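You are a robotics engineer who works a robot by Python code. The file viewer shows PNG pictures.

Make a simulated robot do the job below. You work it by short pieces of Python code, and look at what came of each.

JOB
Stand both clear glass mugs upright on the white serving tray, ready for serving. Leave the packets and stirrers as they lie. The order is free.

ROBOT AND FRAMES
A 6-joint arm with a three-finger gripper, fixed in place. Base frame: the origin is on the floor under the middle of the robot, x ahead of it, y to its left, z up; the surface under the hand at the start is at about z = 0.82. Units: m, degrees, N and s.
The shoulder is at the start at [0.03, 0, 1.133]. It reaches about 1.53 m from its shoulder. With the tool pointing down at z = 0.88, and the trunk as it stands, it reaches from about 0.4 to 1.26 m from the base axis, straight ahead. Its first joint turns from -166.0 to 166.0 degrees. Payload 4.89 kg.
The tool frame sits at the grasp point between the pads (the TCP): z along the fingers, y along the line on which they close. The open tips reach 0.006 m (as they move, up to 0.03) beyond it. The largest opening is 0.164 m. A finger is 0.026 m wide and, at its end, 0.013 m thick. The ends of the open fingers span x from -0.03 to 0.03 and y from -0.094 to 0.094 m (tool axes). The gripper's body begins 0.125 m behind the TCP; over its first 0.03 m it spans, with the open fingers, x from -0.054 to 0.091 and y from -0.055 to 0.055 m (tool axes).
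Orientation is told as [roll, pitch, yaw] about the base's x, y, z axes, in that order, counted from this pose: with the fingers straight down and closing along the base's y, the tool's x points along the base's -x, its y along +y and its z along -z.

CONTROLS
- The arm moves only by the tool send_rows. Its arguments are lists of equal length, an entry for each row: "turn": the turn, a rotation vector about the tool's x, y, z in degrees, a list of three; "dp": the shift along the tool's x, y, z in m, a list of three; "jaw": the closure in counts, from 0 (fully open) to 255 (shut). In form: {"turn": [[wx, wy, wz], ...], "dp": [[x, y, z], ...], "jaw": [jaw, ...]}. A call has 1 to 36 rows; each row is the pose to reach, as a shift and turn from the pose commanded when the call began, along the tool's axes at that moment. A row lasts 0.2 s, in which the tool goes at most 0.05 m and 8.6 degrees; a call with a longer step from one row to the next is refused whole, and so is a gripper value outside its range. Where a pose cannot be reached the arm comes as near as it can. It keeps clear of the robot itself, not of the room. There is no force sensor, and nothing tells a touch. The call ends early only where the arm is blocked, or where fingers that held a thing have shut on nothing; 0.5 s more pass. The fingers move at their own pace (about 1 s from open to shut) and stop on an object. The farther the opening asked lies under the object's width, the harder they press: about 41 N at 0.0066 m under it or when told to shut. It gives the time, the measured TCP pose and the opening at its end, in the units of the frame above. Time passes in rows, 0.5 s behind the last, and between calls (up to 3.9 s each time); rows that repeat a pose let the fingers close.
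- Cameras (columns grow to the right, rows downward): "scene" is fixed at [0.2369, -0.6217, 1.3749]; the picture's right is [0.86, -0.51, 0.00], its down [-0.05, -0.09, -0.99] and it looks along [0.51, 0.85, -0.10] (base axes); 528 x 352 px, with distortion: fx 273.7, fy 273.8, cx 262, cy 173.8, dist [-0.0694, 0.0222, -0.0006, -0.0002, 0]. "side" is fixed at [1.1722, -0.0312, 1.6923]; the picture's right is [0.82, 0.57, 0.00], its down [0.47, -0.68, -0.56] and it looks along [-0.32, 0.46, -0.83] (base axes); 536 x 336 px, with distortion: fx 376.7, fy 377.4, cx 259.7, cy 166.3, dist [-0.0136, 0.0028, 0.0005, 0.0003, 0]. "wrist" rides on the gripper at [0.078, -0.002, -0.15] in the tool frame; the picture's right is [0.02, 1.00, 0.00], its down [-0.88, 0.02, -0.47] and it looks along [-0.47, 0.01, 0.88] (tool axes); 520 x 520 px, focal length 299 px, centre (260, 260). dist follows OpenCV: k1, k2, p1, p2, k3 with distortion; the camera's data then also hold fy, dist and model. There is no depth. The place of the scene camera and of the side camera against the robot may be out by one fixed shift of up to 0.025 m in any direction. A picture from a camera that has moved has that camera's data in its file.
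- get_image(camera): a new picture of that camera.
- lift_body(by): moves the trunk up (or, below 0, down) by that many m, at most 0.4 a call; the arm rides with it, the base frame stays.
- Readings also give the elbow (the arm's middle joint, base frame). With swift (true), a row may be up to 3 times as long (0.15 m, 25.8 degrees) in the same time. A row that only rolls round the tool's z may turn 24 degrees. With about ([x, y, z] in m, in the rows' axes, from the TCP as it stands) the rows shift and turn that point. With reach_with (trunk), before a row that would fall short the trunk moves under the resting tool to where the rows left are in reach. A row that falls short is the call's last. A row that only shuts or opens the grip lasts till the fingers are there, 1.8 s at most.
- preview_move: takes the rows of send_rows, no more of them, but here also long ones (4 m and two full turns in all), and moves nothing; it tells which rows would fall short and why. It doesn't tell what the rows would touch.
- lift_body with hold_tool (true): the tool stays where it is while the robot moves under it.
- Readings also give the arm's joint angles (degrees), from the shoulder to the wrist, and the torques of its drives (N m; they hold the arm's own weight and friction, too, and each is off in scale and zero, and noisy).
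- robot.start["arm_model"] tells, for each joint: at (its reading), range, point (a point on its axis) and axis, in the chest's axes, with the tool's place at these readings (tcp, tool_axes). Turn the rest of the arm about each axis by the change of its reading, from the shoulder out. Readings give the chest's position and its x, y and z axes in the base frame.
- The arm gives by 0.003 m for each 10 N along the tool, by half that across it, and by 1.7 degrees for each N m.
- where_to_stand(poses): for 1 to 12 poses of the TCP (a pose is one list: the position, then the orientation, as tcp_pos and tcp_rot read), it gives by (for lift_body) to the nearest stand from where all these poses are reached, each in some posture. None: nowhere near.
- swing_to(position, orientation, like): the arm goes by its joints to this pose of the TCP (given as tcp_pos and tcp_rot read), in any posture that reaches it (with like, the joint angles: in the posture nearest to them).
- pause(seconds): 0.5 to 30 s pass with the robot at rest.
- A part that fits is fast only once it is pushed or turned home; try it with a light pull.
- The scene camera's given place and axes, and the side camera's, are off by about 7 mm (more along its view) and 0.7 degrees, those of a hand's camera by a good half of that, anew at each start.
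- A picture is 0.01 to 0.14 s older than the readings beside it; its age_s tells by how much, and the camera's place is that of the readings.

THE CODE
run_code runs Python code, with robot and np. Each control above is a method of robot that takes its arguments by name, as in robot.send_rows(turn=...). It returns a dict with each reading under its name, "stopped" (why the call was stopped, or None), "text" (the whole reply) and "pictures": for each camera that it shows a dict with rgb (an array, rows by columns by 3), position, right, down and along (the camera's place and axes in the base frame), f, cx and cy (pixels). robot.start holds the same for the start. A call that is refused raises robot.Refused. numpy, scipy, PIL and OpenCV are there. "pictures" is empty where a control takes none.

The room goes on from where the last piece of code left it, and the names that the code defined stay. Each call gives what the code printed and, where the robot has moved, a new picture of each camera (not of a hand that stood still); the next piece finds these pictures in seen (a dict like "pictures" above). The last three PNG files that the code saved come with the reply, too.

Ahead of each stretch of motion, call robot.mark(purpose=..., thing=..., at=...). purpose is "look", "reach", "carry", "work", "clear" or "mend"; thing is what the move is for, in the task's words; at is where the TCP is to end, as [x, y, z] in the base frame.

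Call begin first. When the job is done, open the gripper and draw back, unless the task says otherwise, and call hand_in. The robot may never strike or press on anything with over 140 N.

Request:
begin()

```text
The code runs in /workdir/runs/start0.
t: 0.0
tcp_pos: [0.4377, 0.4299, 1.1077]
tcp_rot: [0.0, -0.1, 0.0]
opening: 0.1637
joint angles: [-46.6, 4.7, 0.0, 125.7, 0.0, 90.0, 46.6]
joint torques: [-2.5, -30.93, -1.94, -25.65, -0.53, 0.02, 0.04]
elbow: [0.0649, 0.036, 1.7202]
trunk travel left (down, up): [-0.18, 0.21]
chest position: [-0.0, -0.0001, 1.1328]
chest axes: [[1.0, 0.0004, 0.0], [-0.0004, 1.0, 0.0], [0.0, 0.0, 1.0]]
at 0 s; pictures: scene, wrist, side
```

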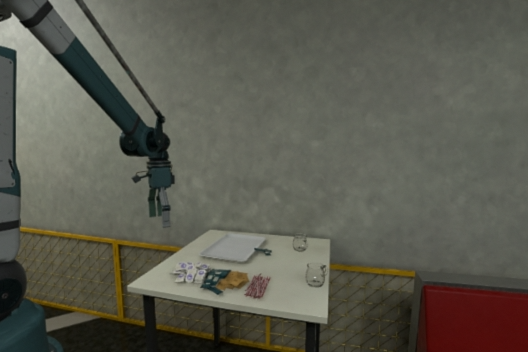

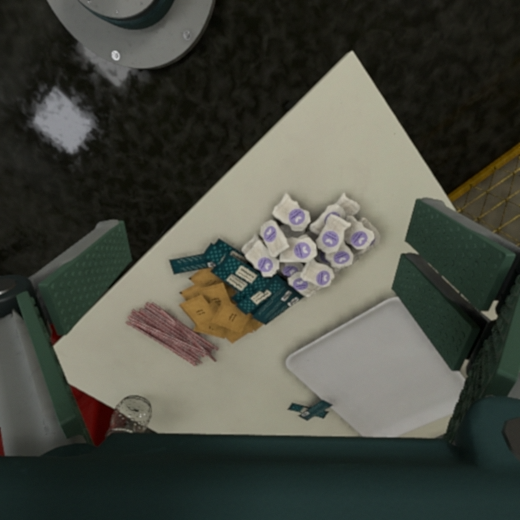

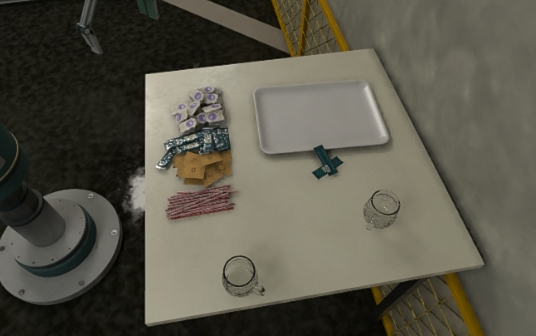

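```python
from PIL import Image
import cv2
st=robot.start
print(st.keys())
print(st['text'])
print(st['arm_model'])
for k,p in st['pictures'].items():
    print(k,{a:(b if a!='rgb' else b.shape) for a,b in p.items()})
def crop(p,box,s,name):
    im=Image.fromarray(p['rgb']).crop(box)
    im=im.resize((im.width*s,im.height*s),Image.BICUBIC); im.save(name)
P=st['pictures']
crop(P['side'],(130,30,500,336),3,'side.png')
crop(P['scene'],(120,210,350,330),5,'scene.png')
crop(P['wrist'],(0,0,520,520),2,'wrist.png')
```

```text
dict_keys(['stopped', 'text', 't', 'tcp_pos', 'tcp_rot', 'opening', 'joint angles', 'joint torques', 'elbow', 'trunk travel left (down, up)', 'chest position', 'chest axes', 'pictures', 'arm_model'])
t: 0.0
tcp_pos: [0.4377, 0.4299, 1.1077]
tcp_rot: [0.0, -0.1, 0.0]
opening: 0.1637
joint angles: [-46.6, 4.7, 0.0, 125.7, 0.0, 90.0, 46.6]
joint torques: [-2.5, -30.93, -1.94, -25.65, -0.53, 0.02, 0.04]
elbow: [0.0649, 0.036, 1.7202]
trunk travel left (down, up): [-0.18, 0.21]
chest position: [-0.0, -0.0001, 1.1328]
chest axes: [[1.0, 0.0004, 0.0], [-0.0004, 1.0, 0.0], [0.0, 0.0, 1.0]]
{'at': [-46.6, 4.65, 0.0, 125.71, 0.0, 90.0, 46.58], 'range': [[-164.0, 164.0], [-52.0, 84.0], [0.0, 0.0], [28.0, 167.0], [-164.0, 164.0], [-115.0, 115.0], [-172.0, 172.0]], 'point': [[0.03, 0.0, -0.178], [0.03, 0.0, 0.0], [0.0399, 0.0105, 0.1773], [0.0631, 0.0349, 0.5908], [0.3683, 0.3578, 0.2714], [0.4371, 0.4304, 0.2714], [0.4371, 0.4304, 0.2064]], 'axis': [[0.0, 0.0, -1.0], [0.0, 0.0, 0.0], [0.0, 0.0, 0.0], [0.0, 0.0, 0.0], [0.6871, 0.7266, 0.0], [-0.7266, 0.6871, 0.0], [0.0, 0.0, -1.0]], 'slides': [False, False, False, False, False, False, False], 'tcp': [0.4371, 0.4304, -0.0256], 'tool_axes': [[-1.0, -0.0004, 0.0], [-0.0004, 1.0, 0.0], [0.0, 0.0, -1.0]]}
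scene {'position': array([ 0.2369, -0.6217,  1.3749]), 'right': array([ 0.8581, -0.5134,  0.    ]), 'down': array([-0.053 , -0.0886, -0.9947]), 'along': array([ 0.5107,  0.8536, -0.1033]), 'f': 273.7, 'cx': 262.0, 'cy': 173.8, 'fy': 273.8, 'dist': array([-0.0694,  0.0222, -0.0006, -0.0002,  0.    ]), 'model': 'radial', 'age_s': 0.128, 'rgb': (352, 528, 3)}
wrist {'position': array([0.3587, 0.4273, 1.2561]), 'right': array([-2.200e-02,  9.998e-01,  4.000e-04]), 'down': array([0.8813, 0.0192, 0.4721]), 'along': array([ 0.472 ,  0.0107, -0.8815]), 'f': 298.6, 'cx': 260.0, 'cy': 260.0, 'age_s': 0.119, 'rgb': (520, 520, 3)}
side {'position': array([ 1.1722, -0.0312,  1.6923]), 'right': array([0.8208, 0.5712, 0.    ]), 'down': array([ 0.4731, -0.68  , -0.5601]), 'along': array([-0.3199,  0.4598, -0.8284]), 'f': 376.7, 'cx': 259.7, 'cy': 166.3, 'fy': 377.4, 'dist': array([-0.0136,  0.0028,  0.0005,  0.0003,  0.    ]), 'model': 'radial', 'age_s': 0.122, 'rgb': (336, 536, 3)}
at 0 s; pictures: side.png, scene.png, wrist.png
```

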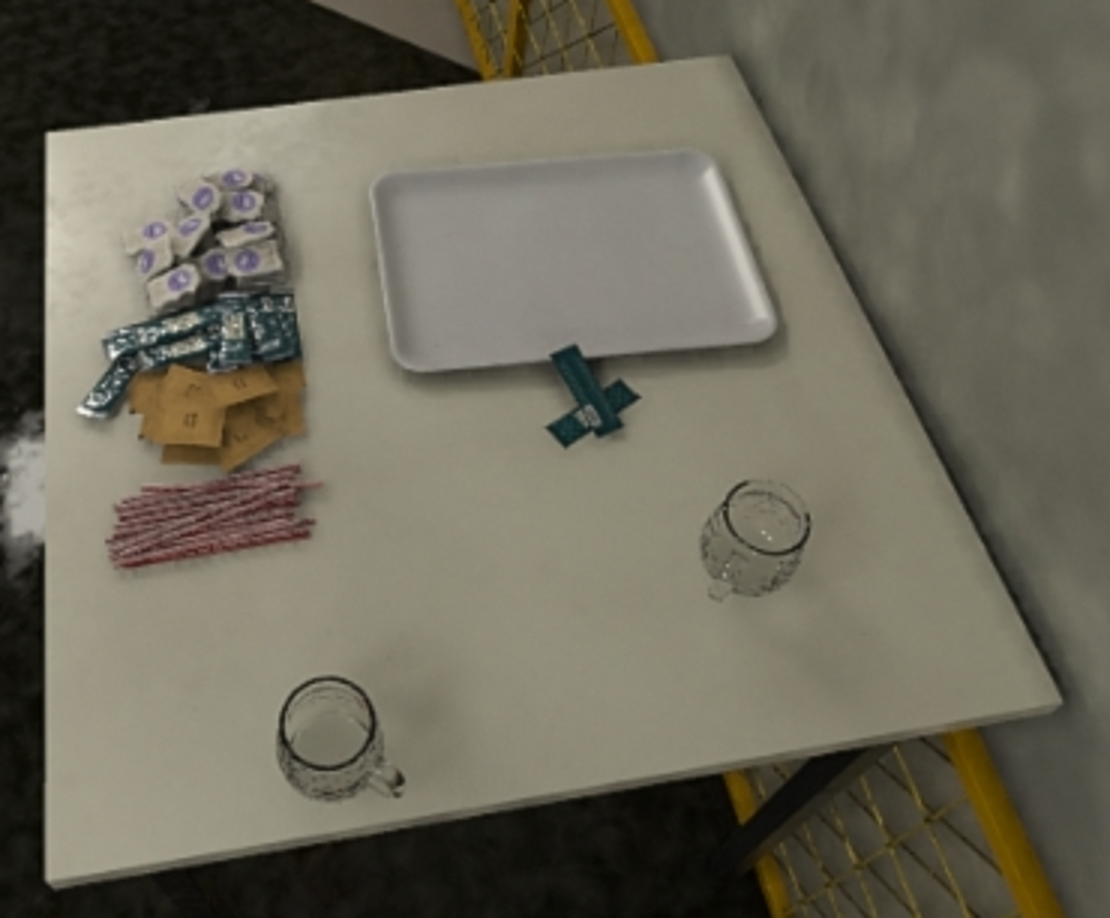

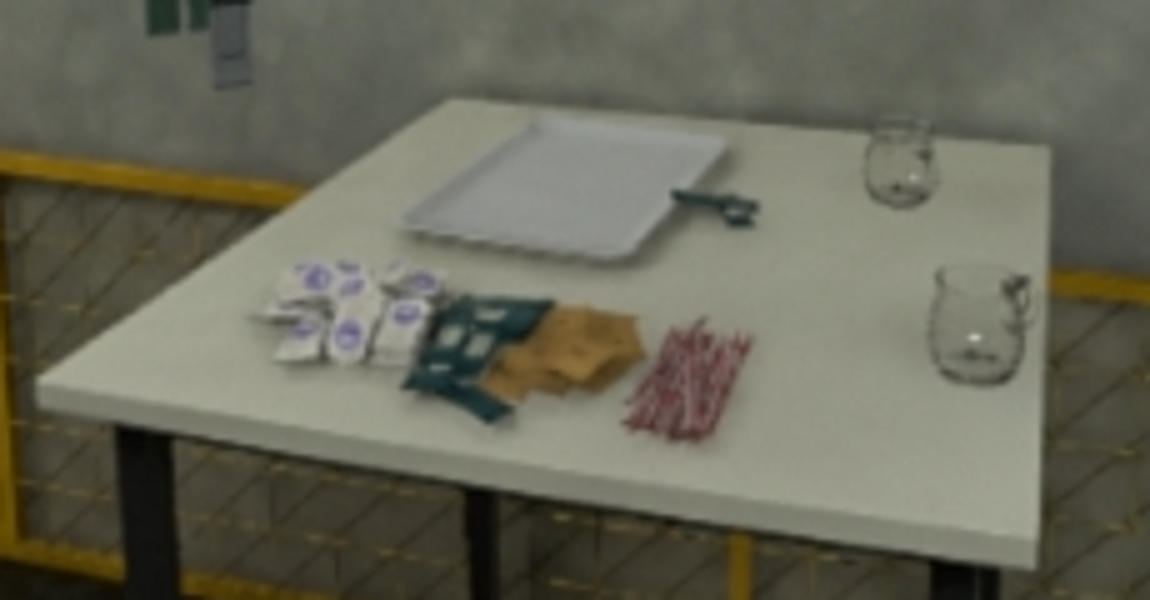

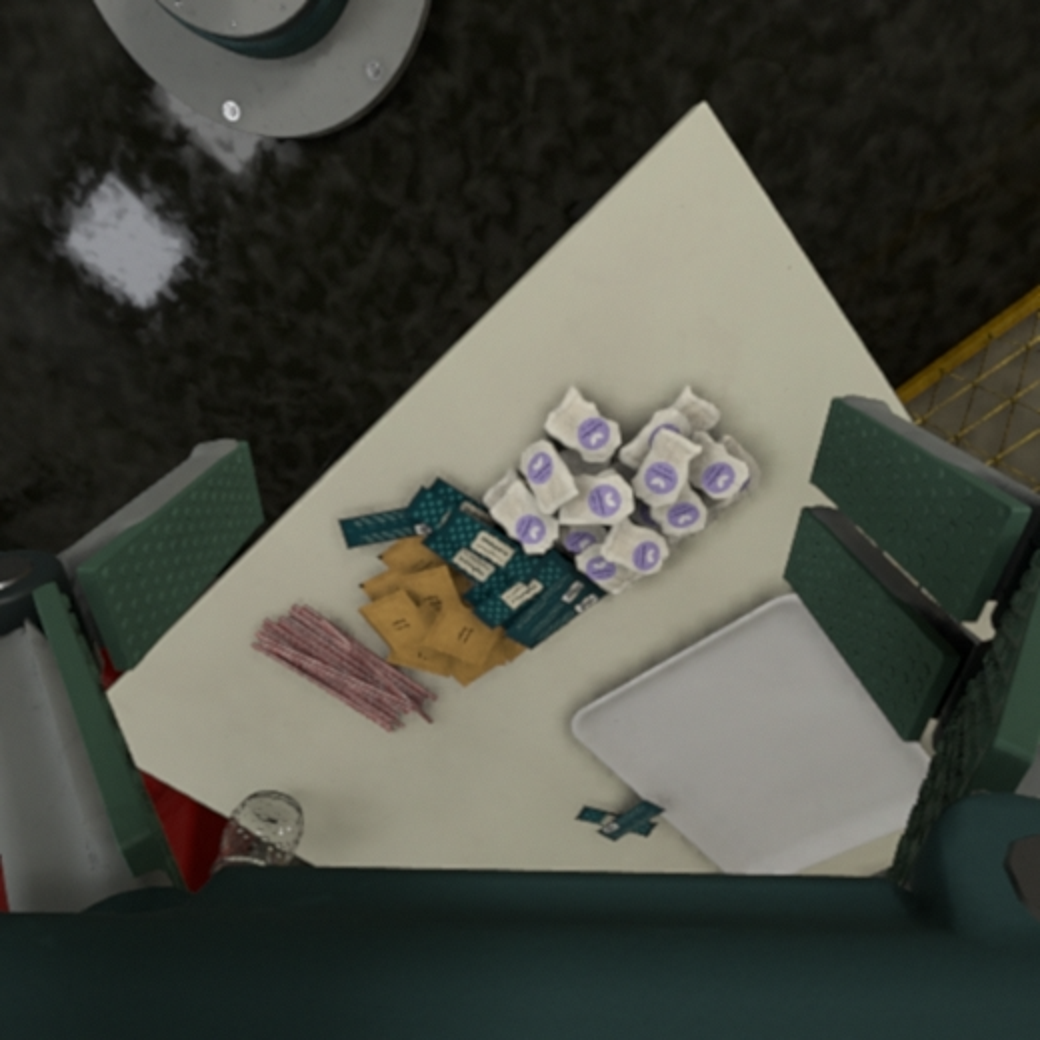

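```python
def ray(p,u,v):
    fx=p['f']; fy=p.get('fy',fx)
    K=np.array([[fx,0,p['cx']],[0,fy,p['cy']],[0,0,1.]])
    d=np.array(p.get('dist',np.zeros(5)),float)
    x,y=cv2.undistortPoints(np.array([[[u,v]]],float),K,d)[0,0]
    r=np.array(p['right'])*x+np.array(p['down'])*y+np.array(p['along'])
    return np.array(p['position']),r/np.linalg.norm(r)
def onz(p,u,v,z):
    o,r=ray(p,u,v); return o+r*(z-o[2])/r[2]
def proj(p,X):
    X=np.atleast_2d(X)-np.array(p['position'])
    R=np.array([p['right'],p['down'],p['along']])
    c=X@R.T
    fx=p['f']; fy=p.get('fy',fx)
    K=np.array([[fx,0,p['cx']],[0,fy,p['cy']],[0,0,1.]])
    d=np.array(p.get('dist',np.zeros(5)),float)
    return cv2.projectPoints(c.reshape(-1,1,3).astype(float),np.zeros(3),np.zeros(3),K,d)[0][:,0]
def tri(rs):
    A=np.zeros((3,3));b=np.zeros(3)
    for o,r in rs:
        M=np.eye(3)-np.outer(r,r);A+=M;b+=M@o
    X=np.linalg.solve(A,b)
    return X,[round(float(np.linalg.norm(np.cross(X-o,r))),4) for o,r in rs]
np.set_printoptions(precision=4,suppress=True)
sd=lambda u,v:(130+(u+.5)/3-.5,30+(v+.5)/3-.5)
sc=lambda u,v:(120+(u+.5)/5-.5,210+(v+.5)/5-.5)
wr=lambda u,v:((u+.5)/2-.5,(v+.5)/2-.5)
pts={'A':dict(side=sd(46,132),scene=sc(37,379),wrist=wr(703,100)),
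'B':dict(side=sd(47,880),scene=sc(1037,541),wrist=wr(107,693)),
'C':dict(side=sd(1061,701),scene=sc(1050,146)),
'D':dict(side=sd(728,55),scene=sc(450,99)),
'packet':dict(side=sd(564,350),scene=sc(674,195),wrist=wr(655,804)),
}
for n,d in pts.items():
    print(n,tri([ray(P[k],*uv) for k,uv in d.items()]))
    for k,uv in d.items(): print('   ',k,onz(P[k],*uv,0.82))
crop(P['side'],(210,245,280,305),14,'m1.png')
crop(P['side'],(345,180,415,240),14,'m2.png')
crop(P['scene'],(280,225,340,295),14,'m3.png')
```

```text
A (array([0.2989, 0.5411, 0.8136]), [0.0034, 0.0037, 0.0045])
    side [0.3045 0.5408 0.82  ]
    scene [0.2945 0.5273 0.82  ]
    wrist [0.3029 0.5361 0.82  ]
B (array([ 0.8505, -0.0169,  0.7859]), [0.0125, 0.0182, 0.0179])
    side [ 0.8658 -0.029   0.82  ]
    scene [ 0.8371 -0.0298  0.82  ]
    wrist [0.7927 0.0318 0.82  ]
C (array([1.4348, 0.551 , 0.8   ]), [0.0097, 0.0097])
    side [1.4337 0.5291 0.82  ]
    scene [1.3934 0.523  0.82  ]
D (array([0.8655, 1.129 , 0.7987]), [0.0022, 0.0022])
    side [0.8745 1.0985 0.82  ]
    scene [0.8429 1.0701 0.82  ]
packet (array([0.9296, 0.5944, 0.8306]), [0.0079, 0.0105, 0.0088])
    side [0.9335 0.6063 0.82  ]
    scene [0.9327 0.6213 0.82  ]
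    wrist [0.9461 0.5898 0.82  ]
at 0 s; pictures: m1.png, m2.png, m3.png
```

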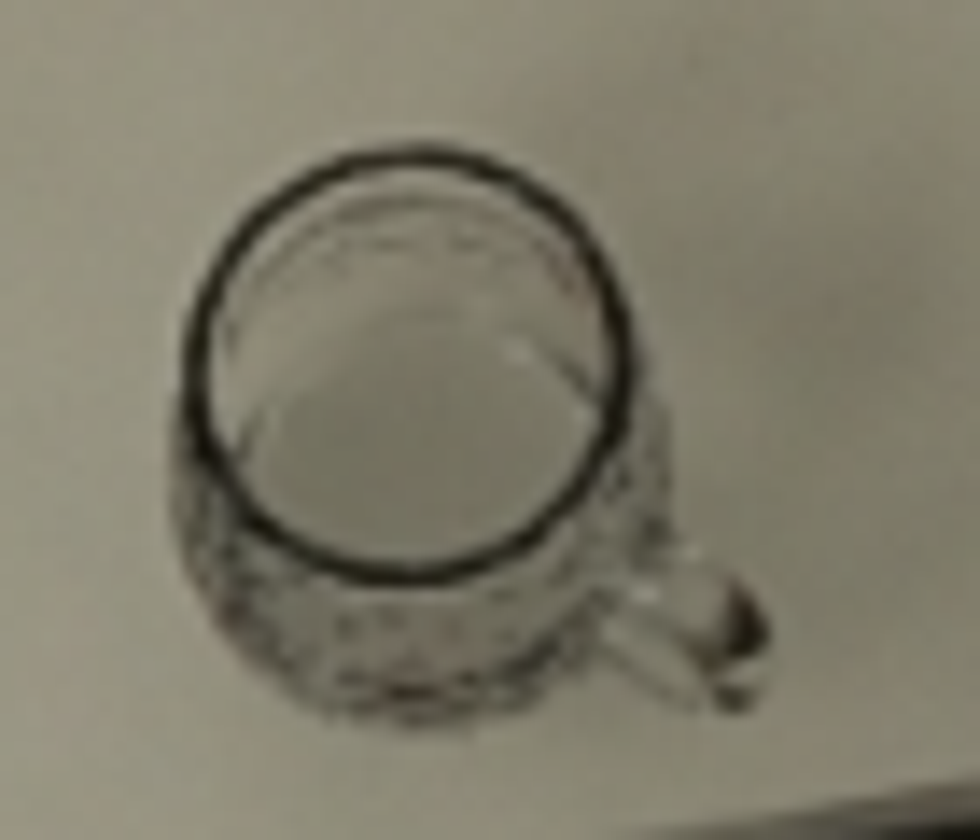

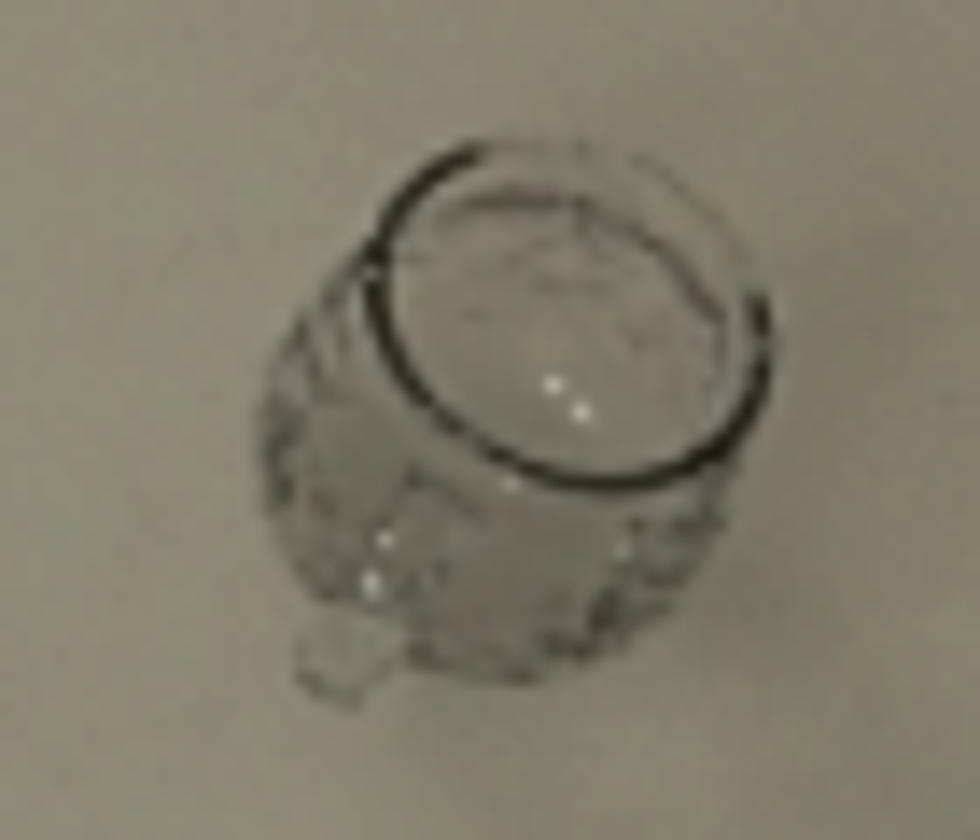

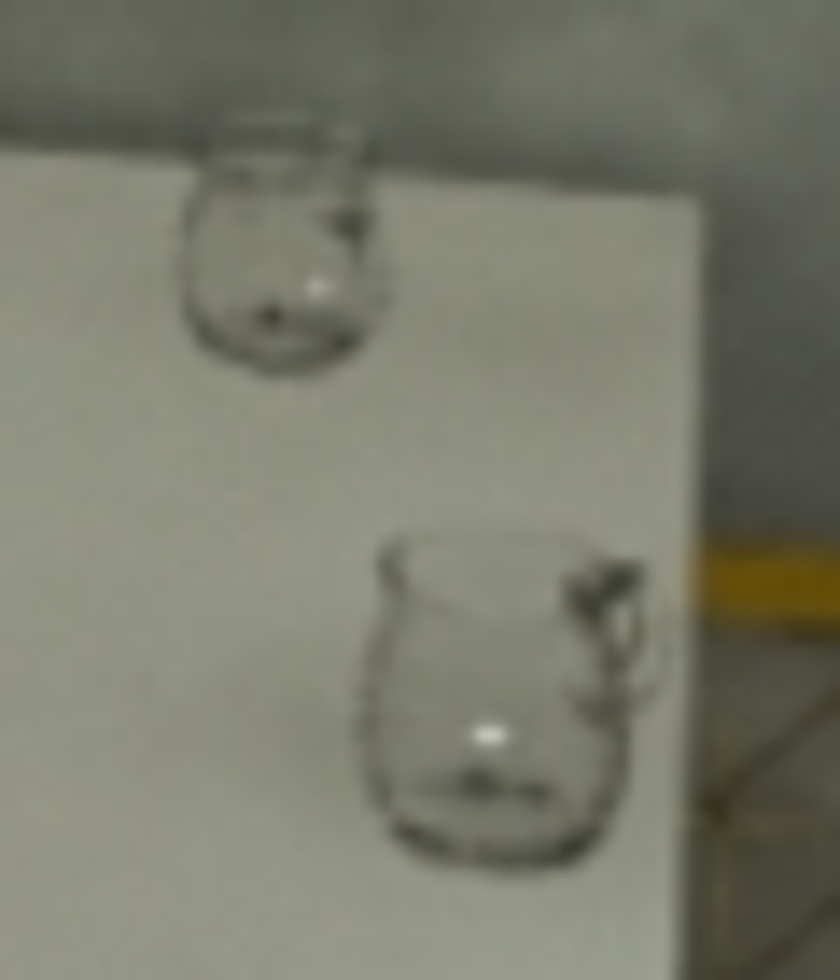

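```python
z1=lambda u,v:(210+(u+.5)/14-.5,245+(v+.5)/14-.5)
z2=lambda u,v:(345+(u+.5)/14-.5,180+(v+.5)/14-.5)
z3=lambda u,v:(280+(u+.5)/14-.5,225+(v+.5)/14-.5)
print('rim1',tri([ray(P['side'],*z1(410,367)),ray(P['scene'],*z3(495,575))]))
print('rim2',tri([ray(P['side'],*z2(570,315)),ray(P['scene'],*z3(288,135))]))
for z in (0.90,0.91,0.92):
    a=[onz(P['side'],*z1(*q),z) for q in [(187,375),(635,360),(410,145),(410,588),(410,367)]]
    print(z,a[4],np.linalg.norm(a[0]-a[1]),np.linalg.norm(a[2]-a[3]))
    a=[onz(P['side'],*z2(*q),z) for q in [(368,255),(772,375),(620,152),(535,480),(570,315)]]
    print(z,a[4],np.linalg.norm(a[0]-a[1]),np.linalg.norm(a[2]-a[3]))
print('h1',onz(P['side'],*z1(760,660),0.88),'h2',onz(P['side'],*z2(330,690),0.865))
print('bases',onz(P['scene'],*z3(497,828),0.82),onz(P['scene'],*z3(283,345),0.82))
for q in [(372,178),(712,149),(783,338),(398,376)]: print('tray',onz(P['side'],*sd(*q),0.835))
print(onz(P['wrist'],*wr(566,722),0.835),onz(P['wrist'],*wr(800,590),0.835))
crop(P['side'],(150,75,250,225),7,'m1.png')
crop(P['wrist'],(100,180,400,450),4,'m2.png')
crop(P['scene'],(160,225,290,305),9,'m3.png')
```

```text
rim1 (array([0.9737, 0.173 , 0.8841]), [0.0088, 0.0088])
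rim2 (array([1.1664, 0.5114, 0.8876]), [0.008, 0.008])
0.9 [0.9834 0.162  0.9   ] 0.06846494514425838 0.06890881829563057
0.9 [1.1711 0.4955 0.9   ] 0.06882295350521436 0.06867755782983123
0.91 [0.9857 0.1595 0.91  ] 0.0676008160877867 0.06803908690227413
0.91 [1.1712 0.4888 0.91  ] 0.06795430585274424 0.06781074528622599
0.92 [0.9881 0.1571 0.92  ] 0.06673668703131488 0.06716935550891767
0.92 [1.1712 0.4822 0.92  ] 0.06708565820027393 0.06694393274262098
h1 [1.0492 0.1609 0.88  ] h2 [1.1677 0.4282 0.865 ]
bases [0.9551 0.1608 0.82  ] [1.1374 0.4874 0.82  ]
tray [0.6555 0.6777 0.835 ]
tray [0.9331 0.9251 0.835 ]
tray [1.1027 0.7279 0.835 ]
tray [0.8254 0.4802 0.835 ]
[0.8063 0.4817 0.835 ] [0.6462 0.6723 0.835 ]
at 0 s; pictures: m1.png, m2.png, m3.png
```

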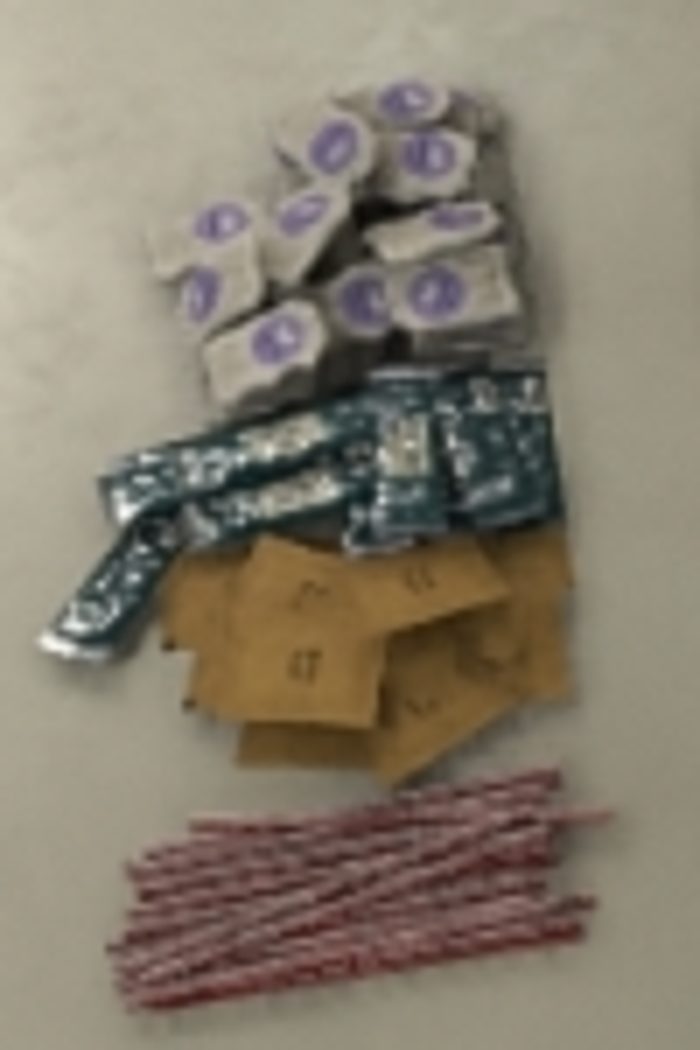

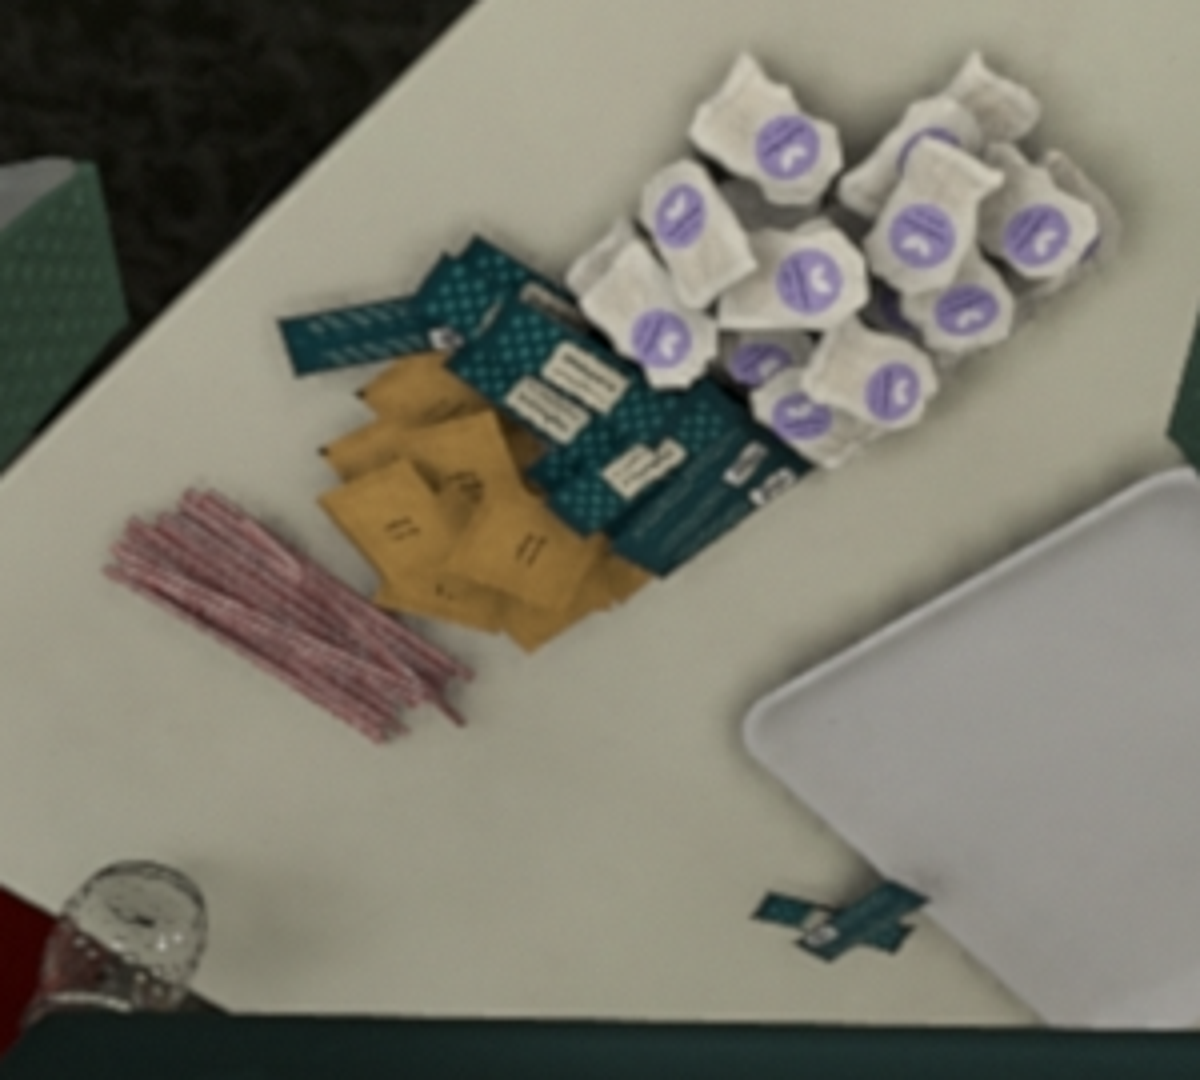

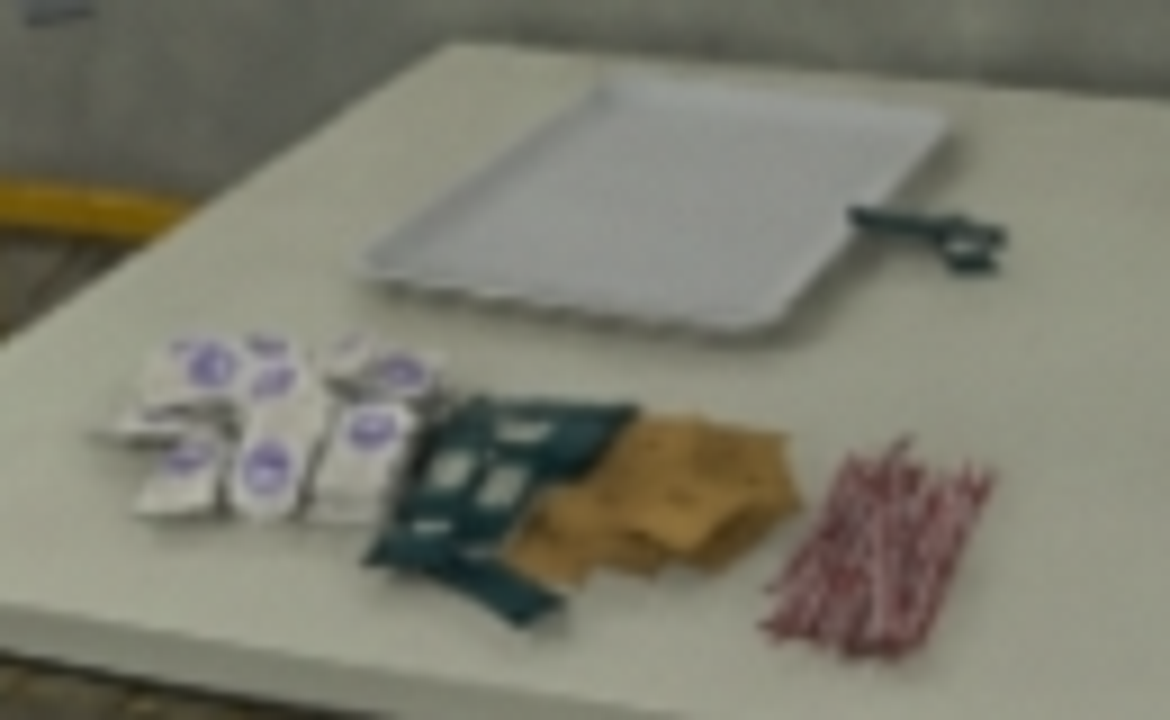

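```python
from scipy.optimize import least_squares
from scipy.spatial.transform import Rotation as Rot, Slerp
def Z(x0,y0,s): return lambda u,v:(x0+(u+.5)/s-.5,y0+(v+.5)/s-.5)
a,b,c=Z(150,75,7),Z(100,180,4),Z(160,225,9)
F={'A':pts['A'],'B':dict(side=sd(47,880),scene=sc(1037,541)),'C':pts['C'],'D':pts['D'],
'pk':dict(side=sd(564,350),scene=c(853,214),wrist=b(910,890)),
'stir':dict(side=a(612,815),wrist=b(463,724),scene=c(908,437)),
'bc':dict(side=a(388,787),wrist=b(530,651)),
'e1':dict(side=a(303,663),wrist=b(401,528)),
'e2':dict(side=a(420,580),wrist=b(531,548)),
'd1':dict(side=a(168,644),wrist=b(361,394)),
'd2':dict(side=a(189,704),wrist=b(324,452)),
'c1':dict(side=a(222,222),wrist=b(787,148),scene=c(186,455)),
'c2':dict(side=a(203,295),wrist=b(681,215),scene=c(267,468)),
'c3':dict(side=a(279,338),wrist=b(661,340),scene=c(371,430)),
'c4':dict(side=a(335,148),wrist=b(922,235),scene=c(211,365)),
'c5':dict(side=a(408,100),wrist=b(1035,236)),
'c6':dict(side=a(428,156),wrist=b(967,311)),
'rim1':dict(side=z1(410,367),scene=z3(495,575)),
'rim2':dict(side=z2(570,315),scene=z3(288,135)),
}
def adj(p,x):
    q=dict(p);R=Rot.from_rotvec(x[3:6]).as_matrix()
    q['position']=np.array(p['position'])+x[:3]
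    for k in('right','down','along'):q[k]=R@np.array(p[k])
    return q
names=list(F)
X0=np.array([tri([ray(P[k],*uv) for k,uv in F[n].items()])[0] for n in names])
def res(x):
    sh=x[18:21];zt=x[21]
    C={'side':adj(P['side'],x[0:6]),'scene':adj(P['scene'],x[6:12]),'wrist':adj(P['wrist'],x[12:18])}
    X=x[22:].reshape(-1,3);r=[]
    for n,Xi in zip(names,X):
        for k,uv in F[n].items(): r+=list((proj(C[k],Xi)[0]-uv)/0.5)
    r+=list((x[0:3]-sh)/.005)+list((x[6:9]-sh)/.005)+list(x[12:15]/.003)+list(sh/.012)
    r+=list(x[3:6]/np.radians(.45))+list(x[9:12]/np.radians(.45))+list(x[15:18]/np.radians(.3))
    r+=list((X[:4,2]-zt)/.0005)+[(zt-.82)/.005]
    return np.array(r)
s=least_squares(res,np.r_[np.zeros(21),.82,X0.ravel()],loss='soft_l1',x_scale=.01)
x=s.x;print(s.cost,x[:3],np.degrees(x[3:6]),x[6:9],np.degrees(x[9:12]),x[12:15],np.degrees(x[15:18]),x[18:22])
for n,Xi in zip(names,x[22:].reshape(-1,3)):print(n,Xi)
print(np.round(res(x),1))
C={'side':adj(P['side'],x[0:6]),'scene':adj(P['scene'],x[6:12]),'wrist':adj(P['wrist'],x[12:18])}
xcal=x.copy()
for q in [(372,178),(712,149),(783,338),(398,376)]: print('tray',onz(C['side'],*sd(*q),0.835))
print('bases',onz(C['scene'],*z3(497,828),x[21]),onz(C['scene'],*z3(283,345),x[21]))
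```

```text
76.08691235152594 [-0.009   0.0012 -0.0024] [-0.2802 -0.2085 -0.2083] [-0.0008 -0.0092  0.0067] [-0.0865 -0.1478 -0.5805] [0.0002 0.0002 0.0012] [ 0.044  -0.3127 -0.0411] [-0.0042 -0.0032  0.0018  0.8152]
A [0.305  0.5381 0.8152]
B [ 0.8592 -0.0312  0.8151]
C [1.4301 0.5253 0.8152]
D [0.8741 1.0908 0.8152]
pk [0.9356 0.5865 0.8356]
stir [0.8292 0.3475 0.8222]
bc [0.8118 0.3774 0.7873]
e1 [0.695  0.3283 0.8345]
e2 [0.7066 0.3856 0.8326]
d1 [0.6357 0.3123 0.8175]
d2 [0.6637 0.2943 0.8215]
c1 [0.5143 0.486  0.8323]
c2 [0.5402 0.4468 0.8374]
c3 [0.5893 0.4406 0.8475]
c4 [0.5405 0.5362 0.8512]
c5 [0.5434 0.5813 0.8438]
c6 [0.5743 0.5591 0.8467]
rim1 [0.9773 0.1605 0.8945]
rim2 [1.1668 0.4882 0.9022]
[ 0.2  0.3 -1.6  0.2  0.   0.2 -0.3  0.   0.1 -0.9  0.1  0.  -0.1  0.4
 -0.   0.1 -0.1 -0.4 -0.6  0.7  0.1  0.2  0.6  0.3 -0.1 -0.   0.1  0.1
  0.1  0.2 67.8 -1.  -1.5 -0.5 -0.2  0.1  0.1  0.1 -0.2  0.1  0.1  0.1
  0.1 -0.1 -0.1 -0.   0.1 -0.1 -0.1 -0.  -0.3 -0.1  0.1 -0.   0.5  0.2
  0.2  0.1 -0.1 -0.1 -0.3 -0.3 -0.1  0.4  0.1 -0.1  0.  -0.5 -0.  -0.3
 -0.   0.   0.2  0.3 -0.3  0.3  0.2  0.1  0.4 -0.4 -0.2 -0.1 -0.  -0.3
  0.6  0.2 -0.  -0.1  0.2  0.1 -1.   0.9 -0.8  0.7 -1.2  1.   0.1  0.1
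  0.4 -0.3 -0.3  0.2 -0.6 -0.5 -0.5 -0.2 -0.3 -1.3  0.1 -1.  -0.1  0.1
 -0.2  0.  -0.  -1. ]
tray [0.6568 0.6702 0.835 ]
tray [0.9328 0.9142 0.835 ]
tray [1.1    0.7196 0.835 ]
tray [0.8238 0.4748 0.835 ]
bases [0.9797 0.1605 0.8152] [1.1694 0.4924 0.8152]
at 0 s; pictures: none, as the robot has not moved
```

```python
R0=np.diag([-1.,1,-1])
def RR(rpy): return Rot.from_euler('xyz',rpy,degrees=True).as_matrix()@R0
cmd=dict(p=np.array([0.4374,0.4301,1.1075]),R=RR([0,0,0]),jaw=0)
def rows_of(poses,jaws):
    dp=[(cmd['R'].T@(p-cmd['p'])).tolist() for p,R in poses]
    tn=[Rot.from_matrix(cmd['R'].T@R).as_rotvec(degrees=True).tolist() for p,R in poses]
    return dict(turn=tn,dp=dp,jaw=[int(round(j)) for j in jaws])
for pitch in (0,-10,-15,-20):
    ps=[(np.array([1.14,0.455,0.97]),RR([0,pitch,55])),(np.array([1.167,0.49,0.855]),RR([0,pitch,55])),(np.array([1.167,0.49,0.95]),RR([0,pitch,55])),(np.array([.93,.741,0.86]),RR([0,pitch,55]))]
    print(pitch,RR([0,pitch,55])[:,2],robot.preview_move(**rows_of(ps,[0]*4))['text'])
ps=[(np.array([.978,.16,0.96]),RR([0,0,0])),(np.array([.978,.16,0.855]),RR([0,0,0])),(np.array([.826,.649,0.86]),RR([0,0,0]))]
print(robot.preview_move(**rows_of(ps,[0]*3))['text'])
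crop(P['scene'],(110,120,210,240),8,'m1.png')
```

```text
0 [ 0.  0. -1.] would fall short: row 2 (row 2: joint 2 at its end (1 is at the shoulder); short by 0.008 m and 0.0 degrees; another posture of the arm reaches the last pose; with reach_with the robot looks for a place from which the rows are in reach)
-10 [ 0.0996  0.1422 -0.9848] every row is in reach
-15 [ 0.1485  0.212  -0.9659] every row is in reach
-20 [ 0.1962  0.2802 -0.9397] every row is in reach
every row is in reach
at 0 s; pictures: scene, wrist, side, m1.png
```

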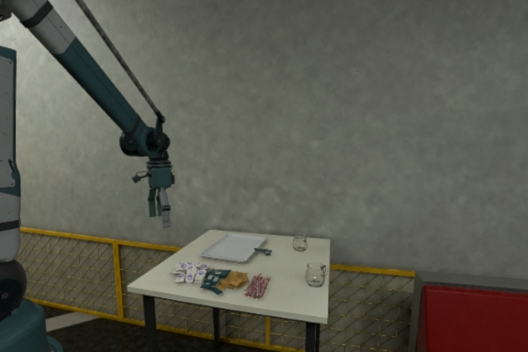

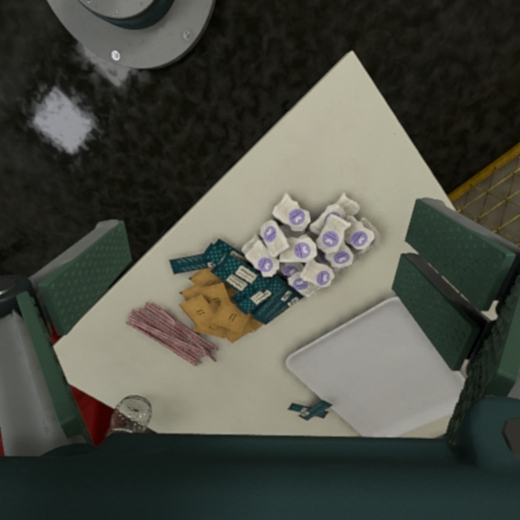

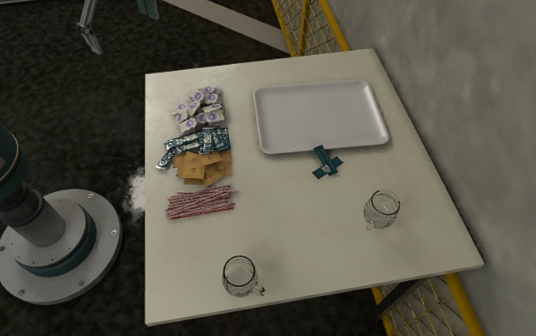

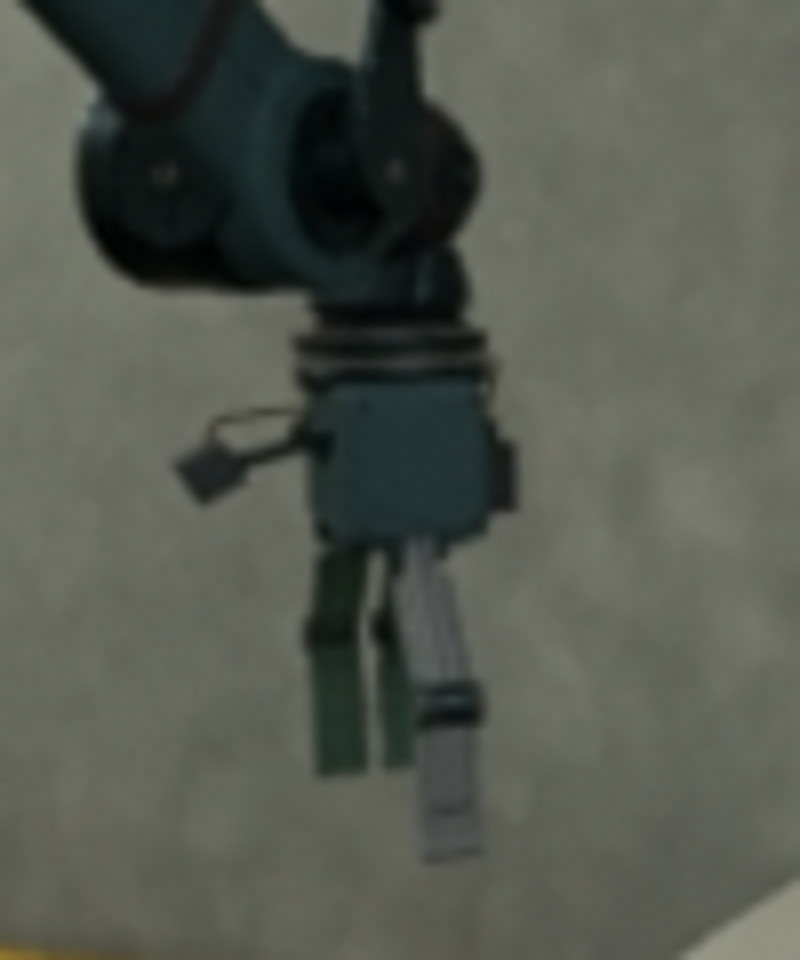

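```python
def curve(pts,rad=0.06):
    pts=[np.array(p,float) for p in pts];out=[pts[0]]
    for i in range(1,len(pts)-1):
        a,b,c=pts[i-1:i+2]
        la,lc=np.linalg.norm(a-b),np.linalg.norm(c-b)
        ra=min(rad,la*(0.5 if i>1 else .9));rc=min(rad,lc*(0.5 if i<len(pts)-2 else .9))
        s=b+(a-b)/la*ra;e=b+(c-b)/lc*rc
        out+=[(1-t)**2*s+2*t*(1-t)*b+t*t*e for t in np.linspace(0,1,20)]
    out.append(pts[-1]);out=np.array(out)
    return out,np.r_[0,np.cumsum(np.linalg.norm(np.diff(out,axis=0),axis=1))]
def plan(pts,rpy=None,jaw=None,vmax=0.045,rad=0.06,rspan=(0,1),jspan=(0,1),nmin=4,ramp=4):
    c,s=curve([cmd['p']]+list(pts),rad);L=s[-1]
    R1=cmd['R'] if rpy is None else RR(rpy)
    rv=Rot.from_matrix(cmd['R'].T@R1).as_rotvec()
    j1=cmd['jaw'] if jaw is None else jaw
    for n in range(nmin,37):
        k=np.arange(n)+.5
        v=np.sin(np.pi/2*np.clip(np.minimum(k,n-k)/ramp,0,1))
        u=np.cumsum(v)/v.sum()
        f=lambda sp:np.clip((u-sp[0])/(sp[1]-sp[0]),0,1)
        ur=f(rspan)
        if rspan!=(0,1): ur=ur*ur*(3-2*ur)
        if np.diff(np.r_[0,u]).max()*L<=vmax and np.degrees(np.diff(np.r_[0,ur]).max()*np.linalg.norm(rv))<=8: break
    poses=[(np.array([np.interp(ui*L,s,c[:,i]) for i in range(3)]),cmd['R']@Rot.from_rotvec(rv*r).as_matrix()) for ui,r in zip(u,ur)]
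    return poses,list(cmd['jaw']+(j1-cmd['jaw'])*f(jspan))
log=[]
def go(poses,jaws):
    r=robot.send_rows(**rows_of(poses,jaws))
    cmd.update(p=poses[-1][0].copy(),R=poses[-1][1].copy(),jaw=int(round(jaws[-1])))
    print(len(poses),'rows; stopped:',r['stopped']);print(r['text']);print('cmd',cmd['p'])
    log.append(r);return r
robot.mark(purpose='reach',thing='near clear glass mug',at=[0.978,0.160,0.955])
r=go(*plan([[0.965,0.166,1.02],[0.978,0.160,0.955]],rpy=[0,0,0],jaw=55,rad=0.1))
```

```text
18 rows; stopped: None
t: 4.1
tcp_pos: [0.9753, 0.1616, 0.954]
tcp_rot: [0.1, 0.0, 0.0]
opening: 0.1287
joint angles: [-9.6, 43.7, 0.0, 124.6, 0.2, 90.1, 9.6]
joint torques: [-3.13, -62.14, -2.49, -23.81, -0.43, -0.09, -0.05]
elbow: [0.4347, 0.0683, 1.5611]
joints allow a turn about the tool's z of: [160.0, -180.0]
trunk travel left (down, up): [-0.18, 0.21]
chest position: [-0.0001, -0.0002, 1.1328]
chest axes: [[1.0, -0.0001, 0.0001], [0.0001, 1.0, 0.0], [-0.0001, 0.0, 1.0]]
cmd [0.978 0.16  0.955]
at 4 s; pictures: scene, wrist, side
```

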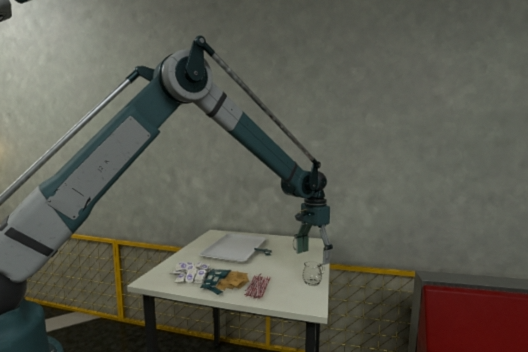

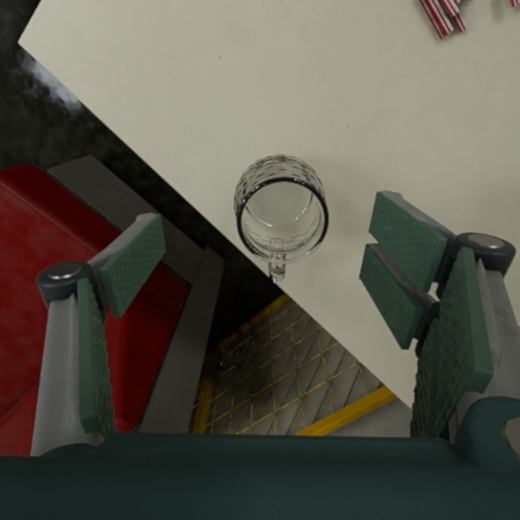

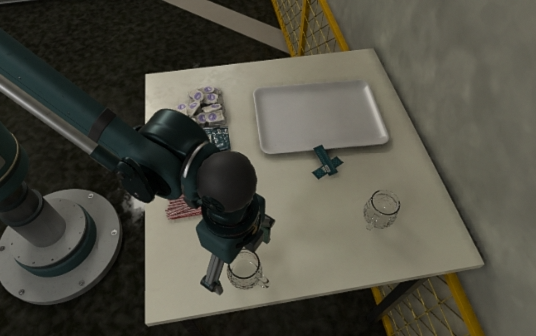

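```python
S1={k:dict(v) for k,v in seen.items()}
def pair(ps,box,s,name):
    ims=[np.array(Image.fromarray(p['rgb']).crop(box).resize(((box[2]-box[0])*s,(box[3]-box[1])*s),Image.BICUBIC)) for p in ps]
    Image.fromarray(np.hstack(ims)).save(name)
pair([P['side'],S1['side']],(190,210,290,310),7,'m1.png')
pair([P['scene'],S1['scene']],(280,215,350,300),9,'m2.png')
crop(S1['wrist'],(210,140,350,300),7,'m3.png')
print({a:b for a,b in S1['wrist'].items() if a!='rgb'})
```

```text
{'position': array([0.8978, 0.1598, 1.1028]), 'right': array([-0.0212,  0.9998,  0.0015]), 'down': array([0.8811, 0.018 , 0.4725]), 'along': array([ 0.4724,  0.0112, -0.8813]), 'f': 298.6, 'cx': 260.0, 'cy': 260.0, 'age_s': 0.115}
at 4 s; pictures: m1.png, m2.png, m3.png
```

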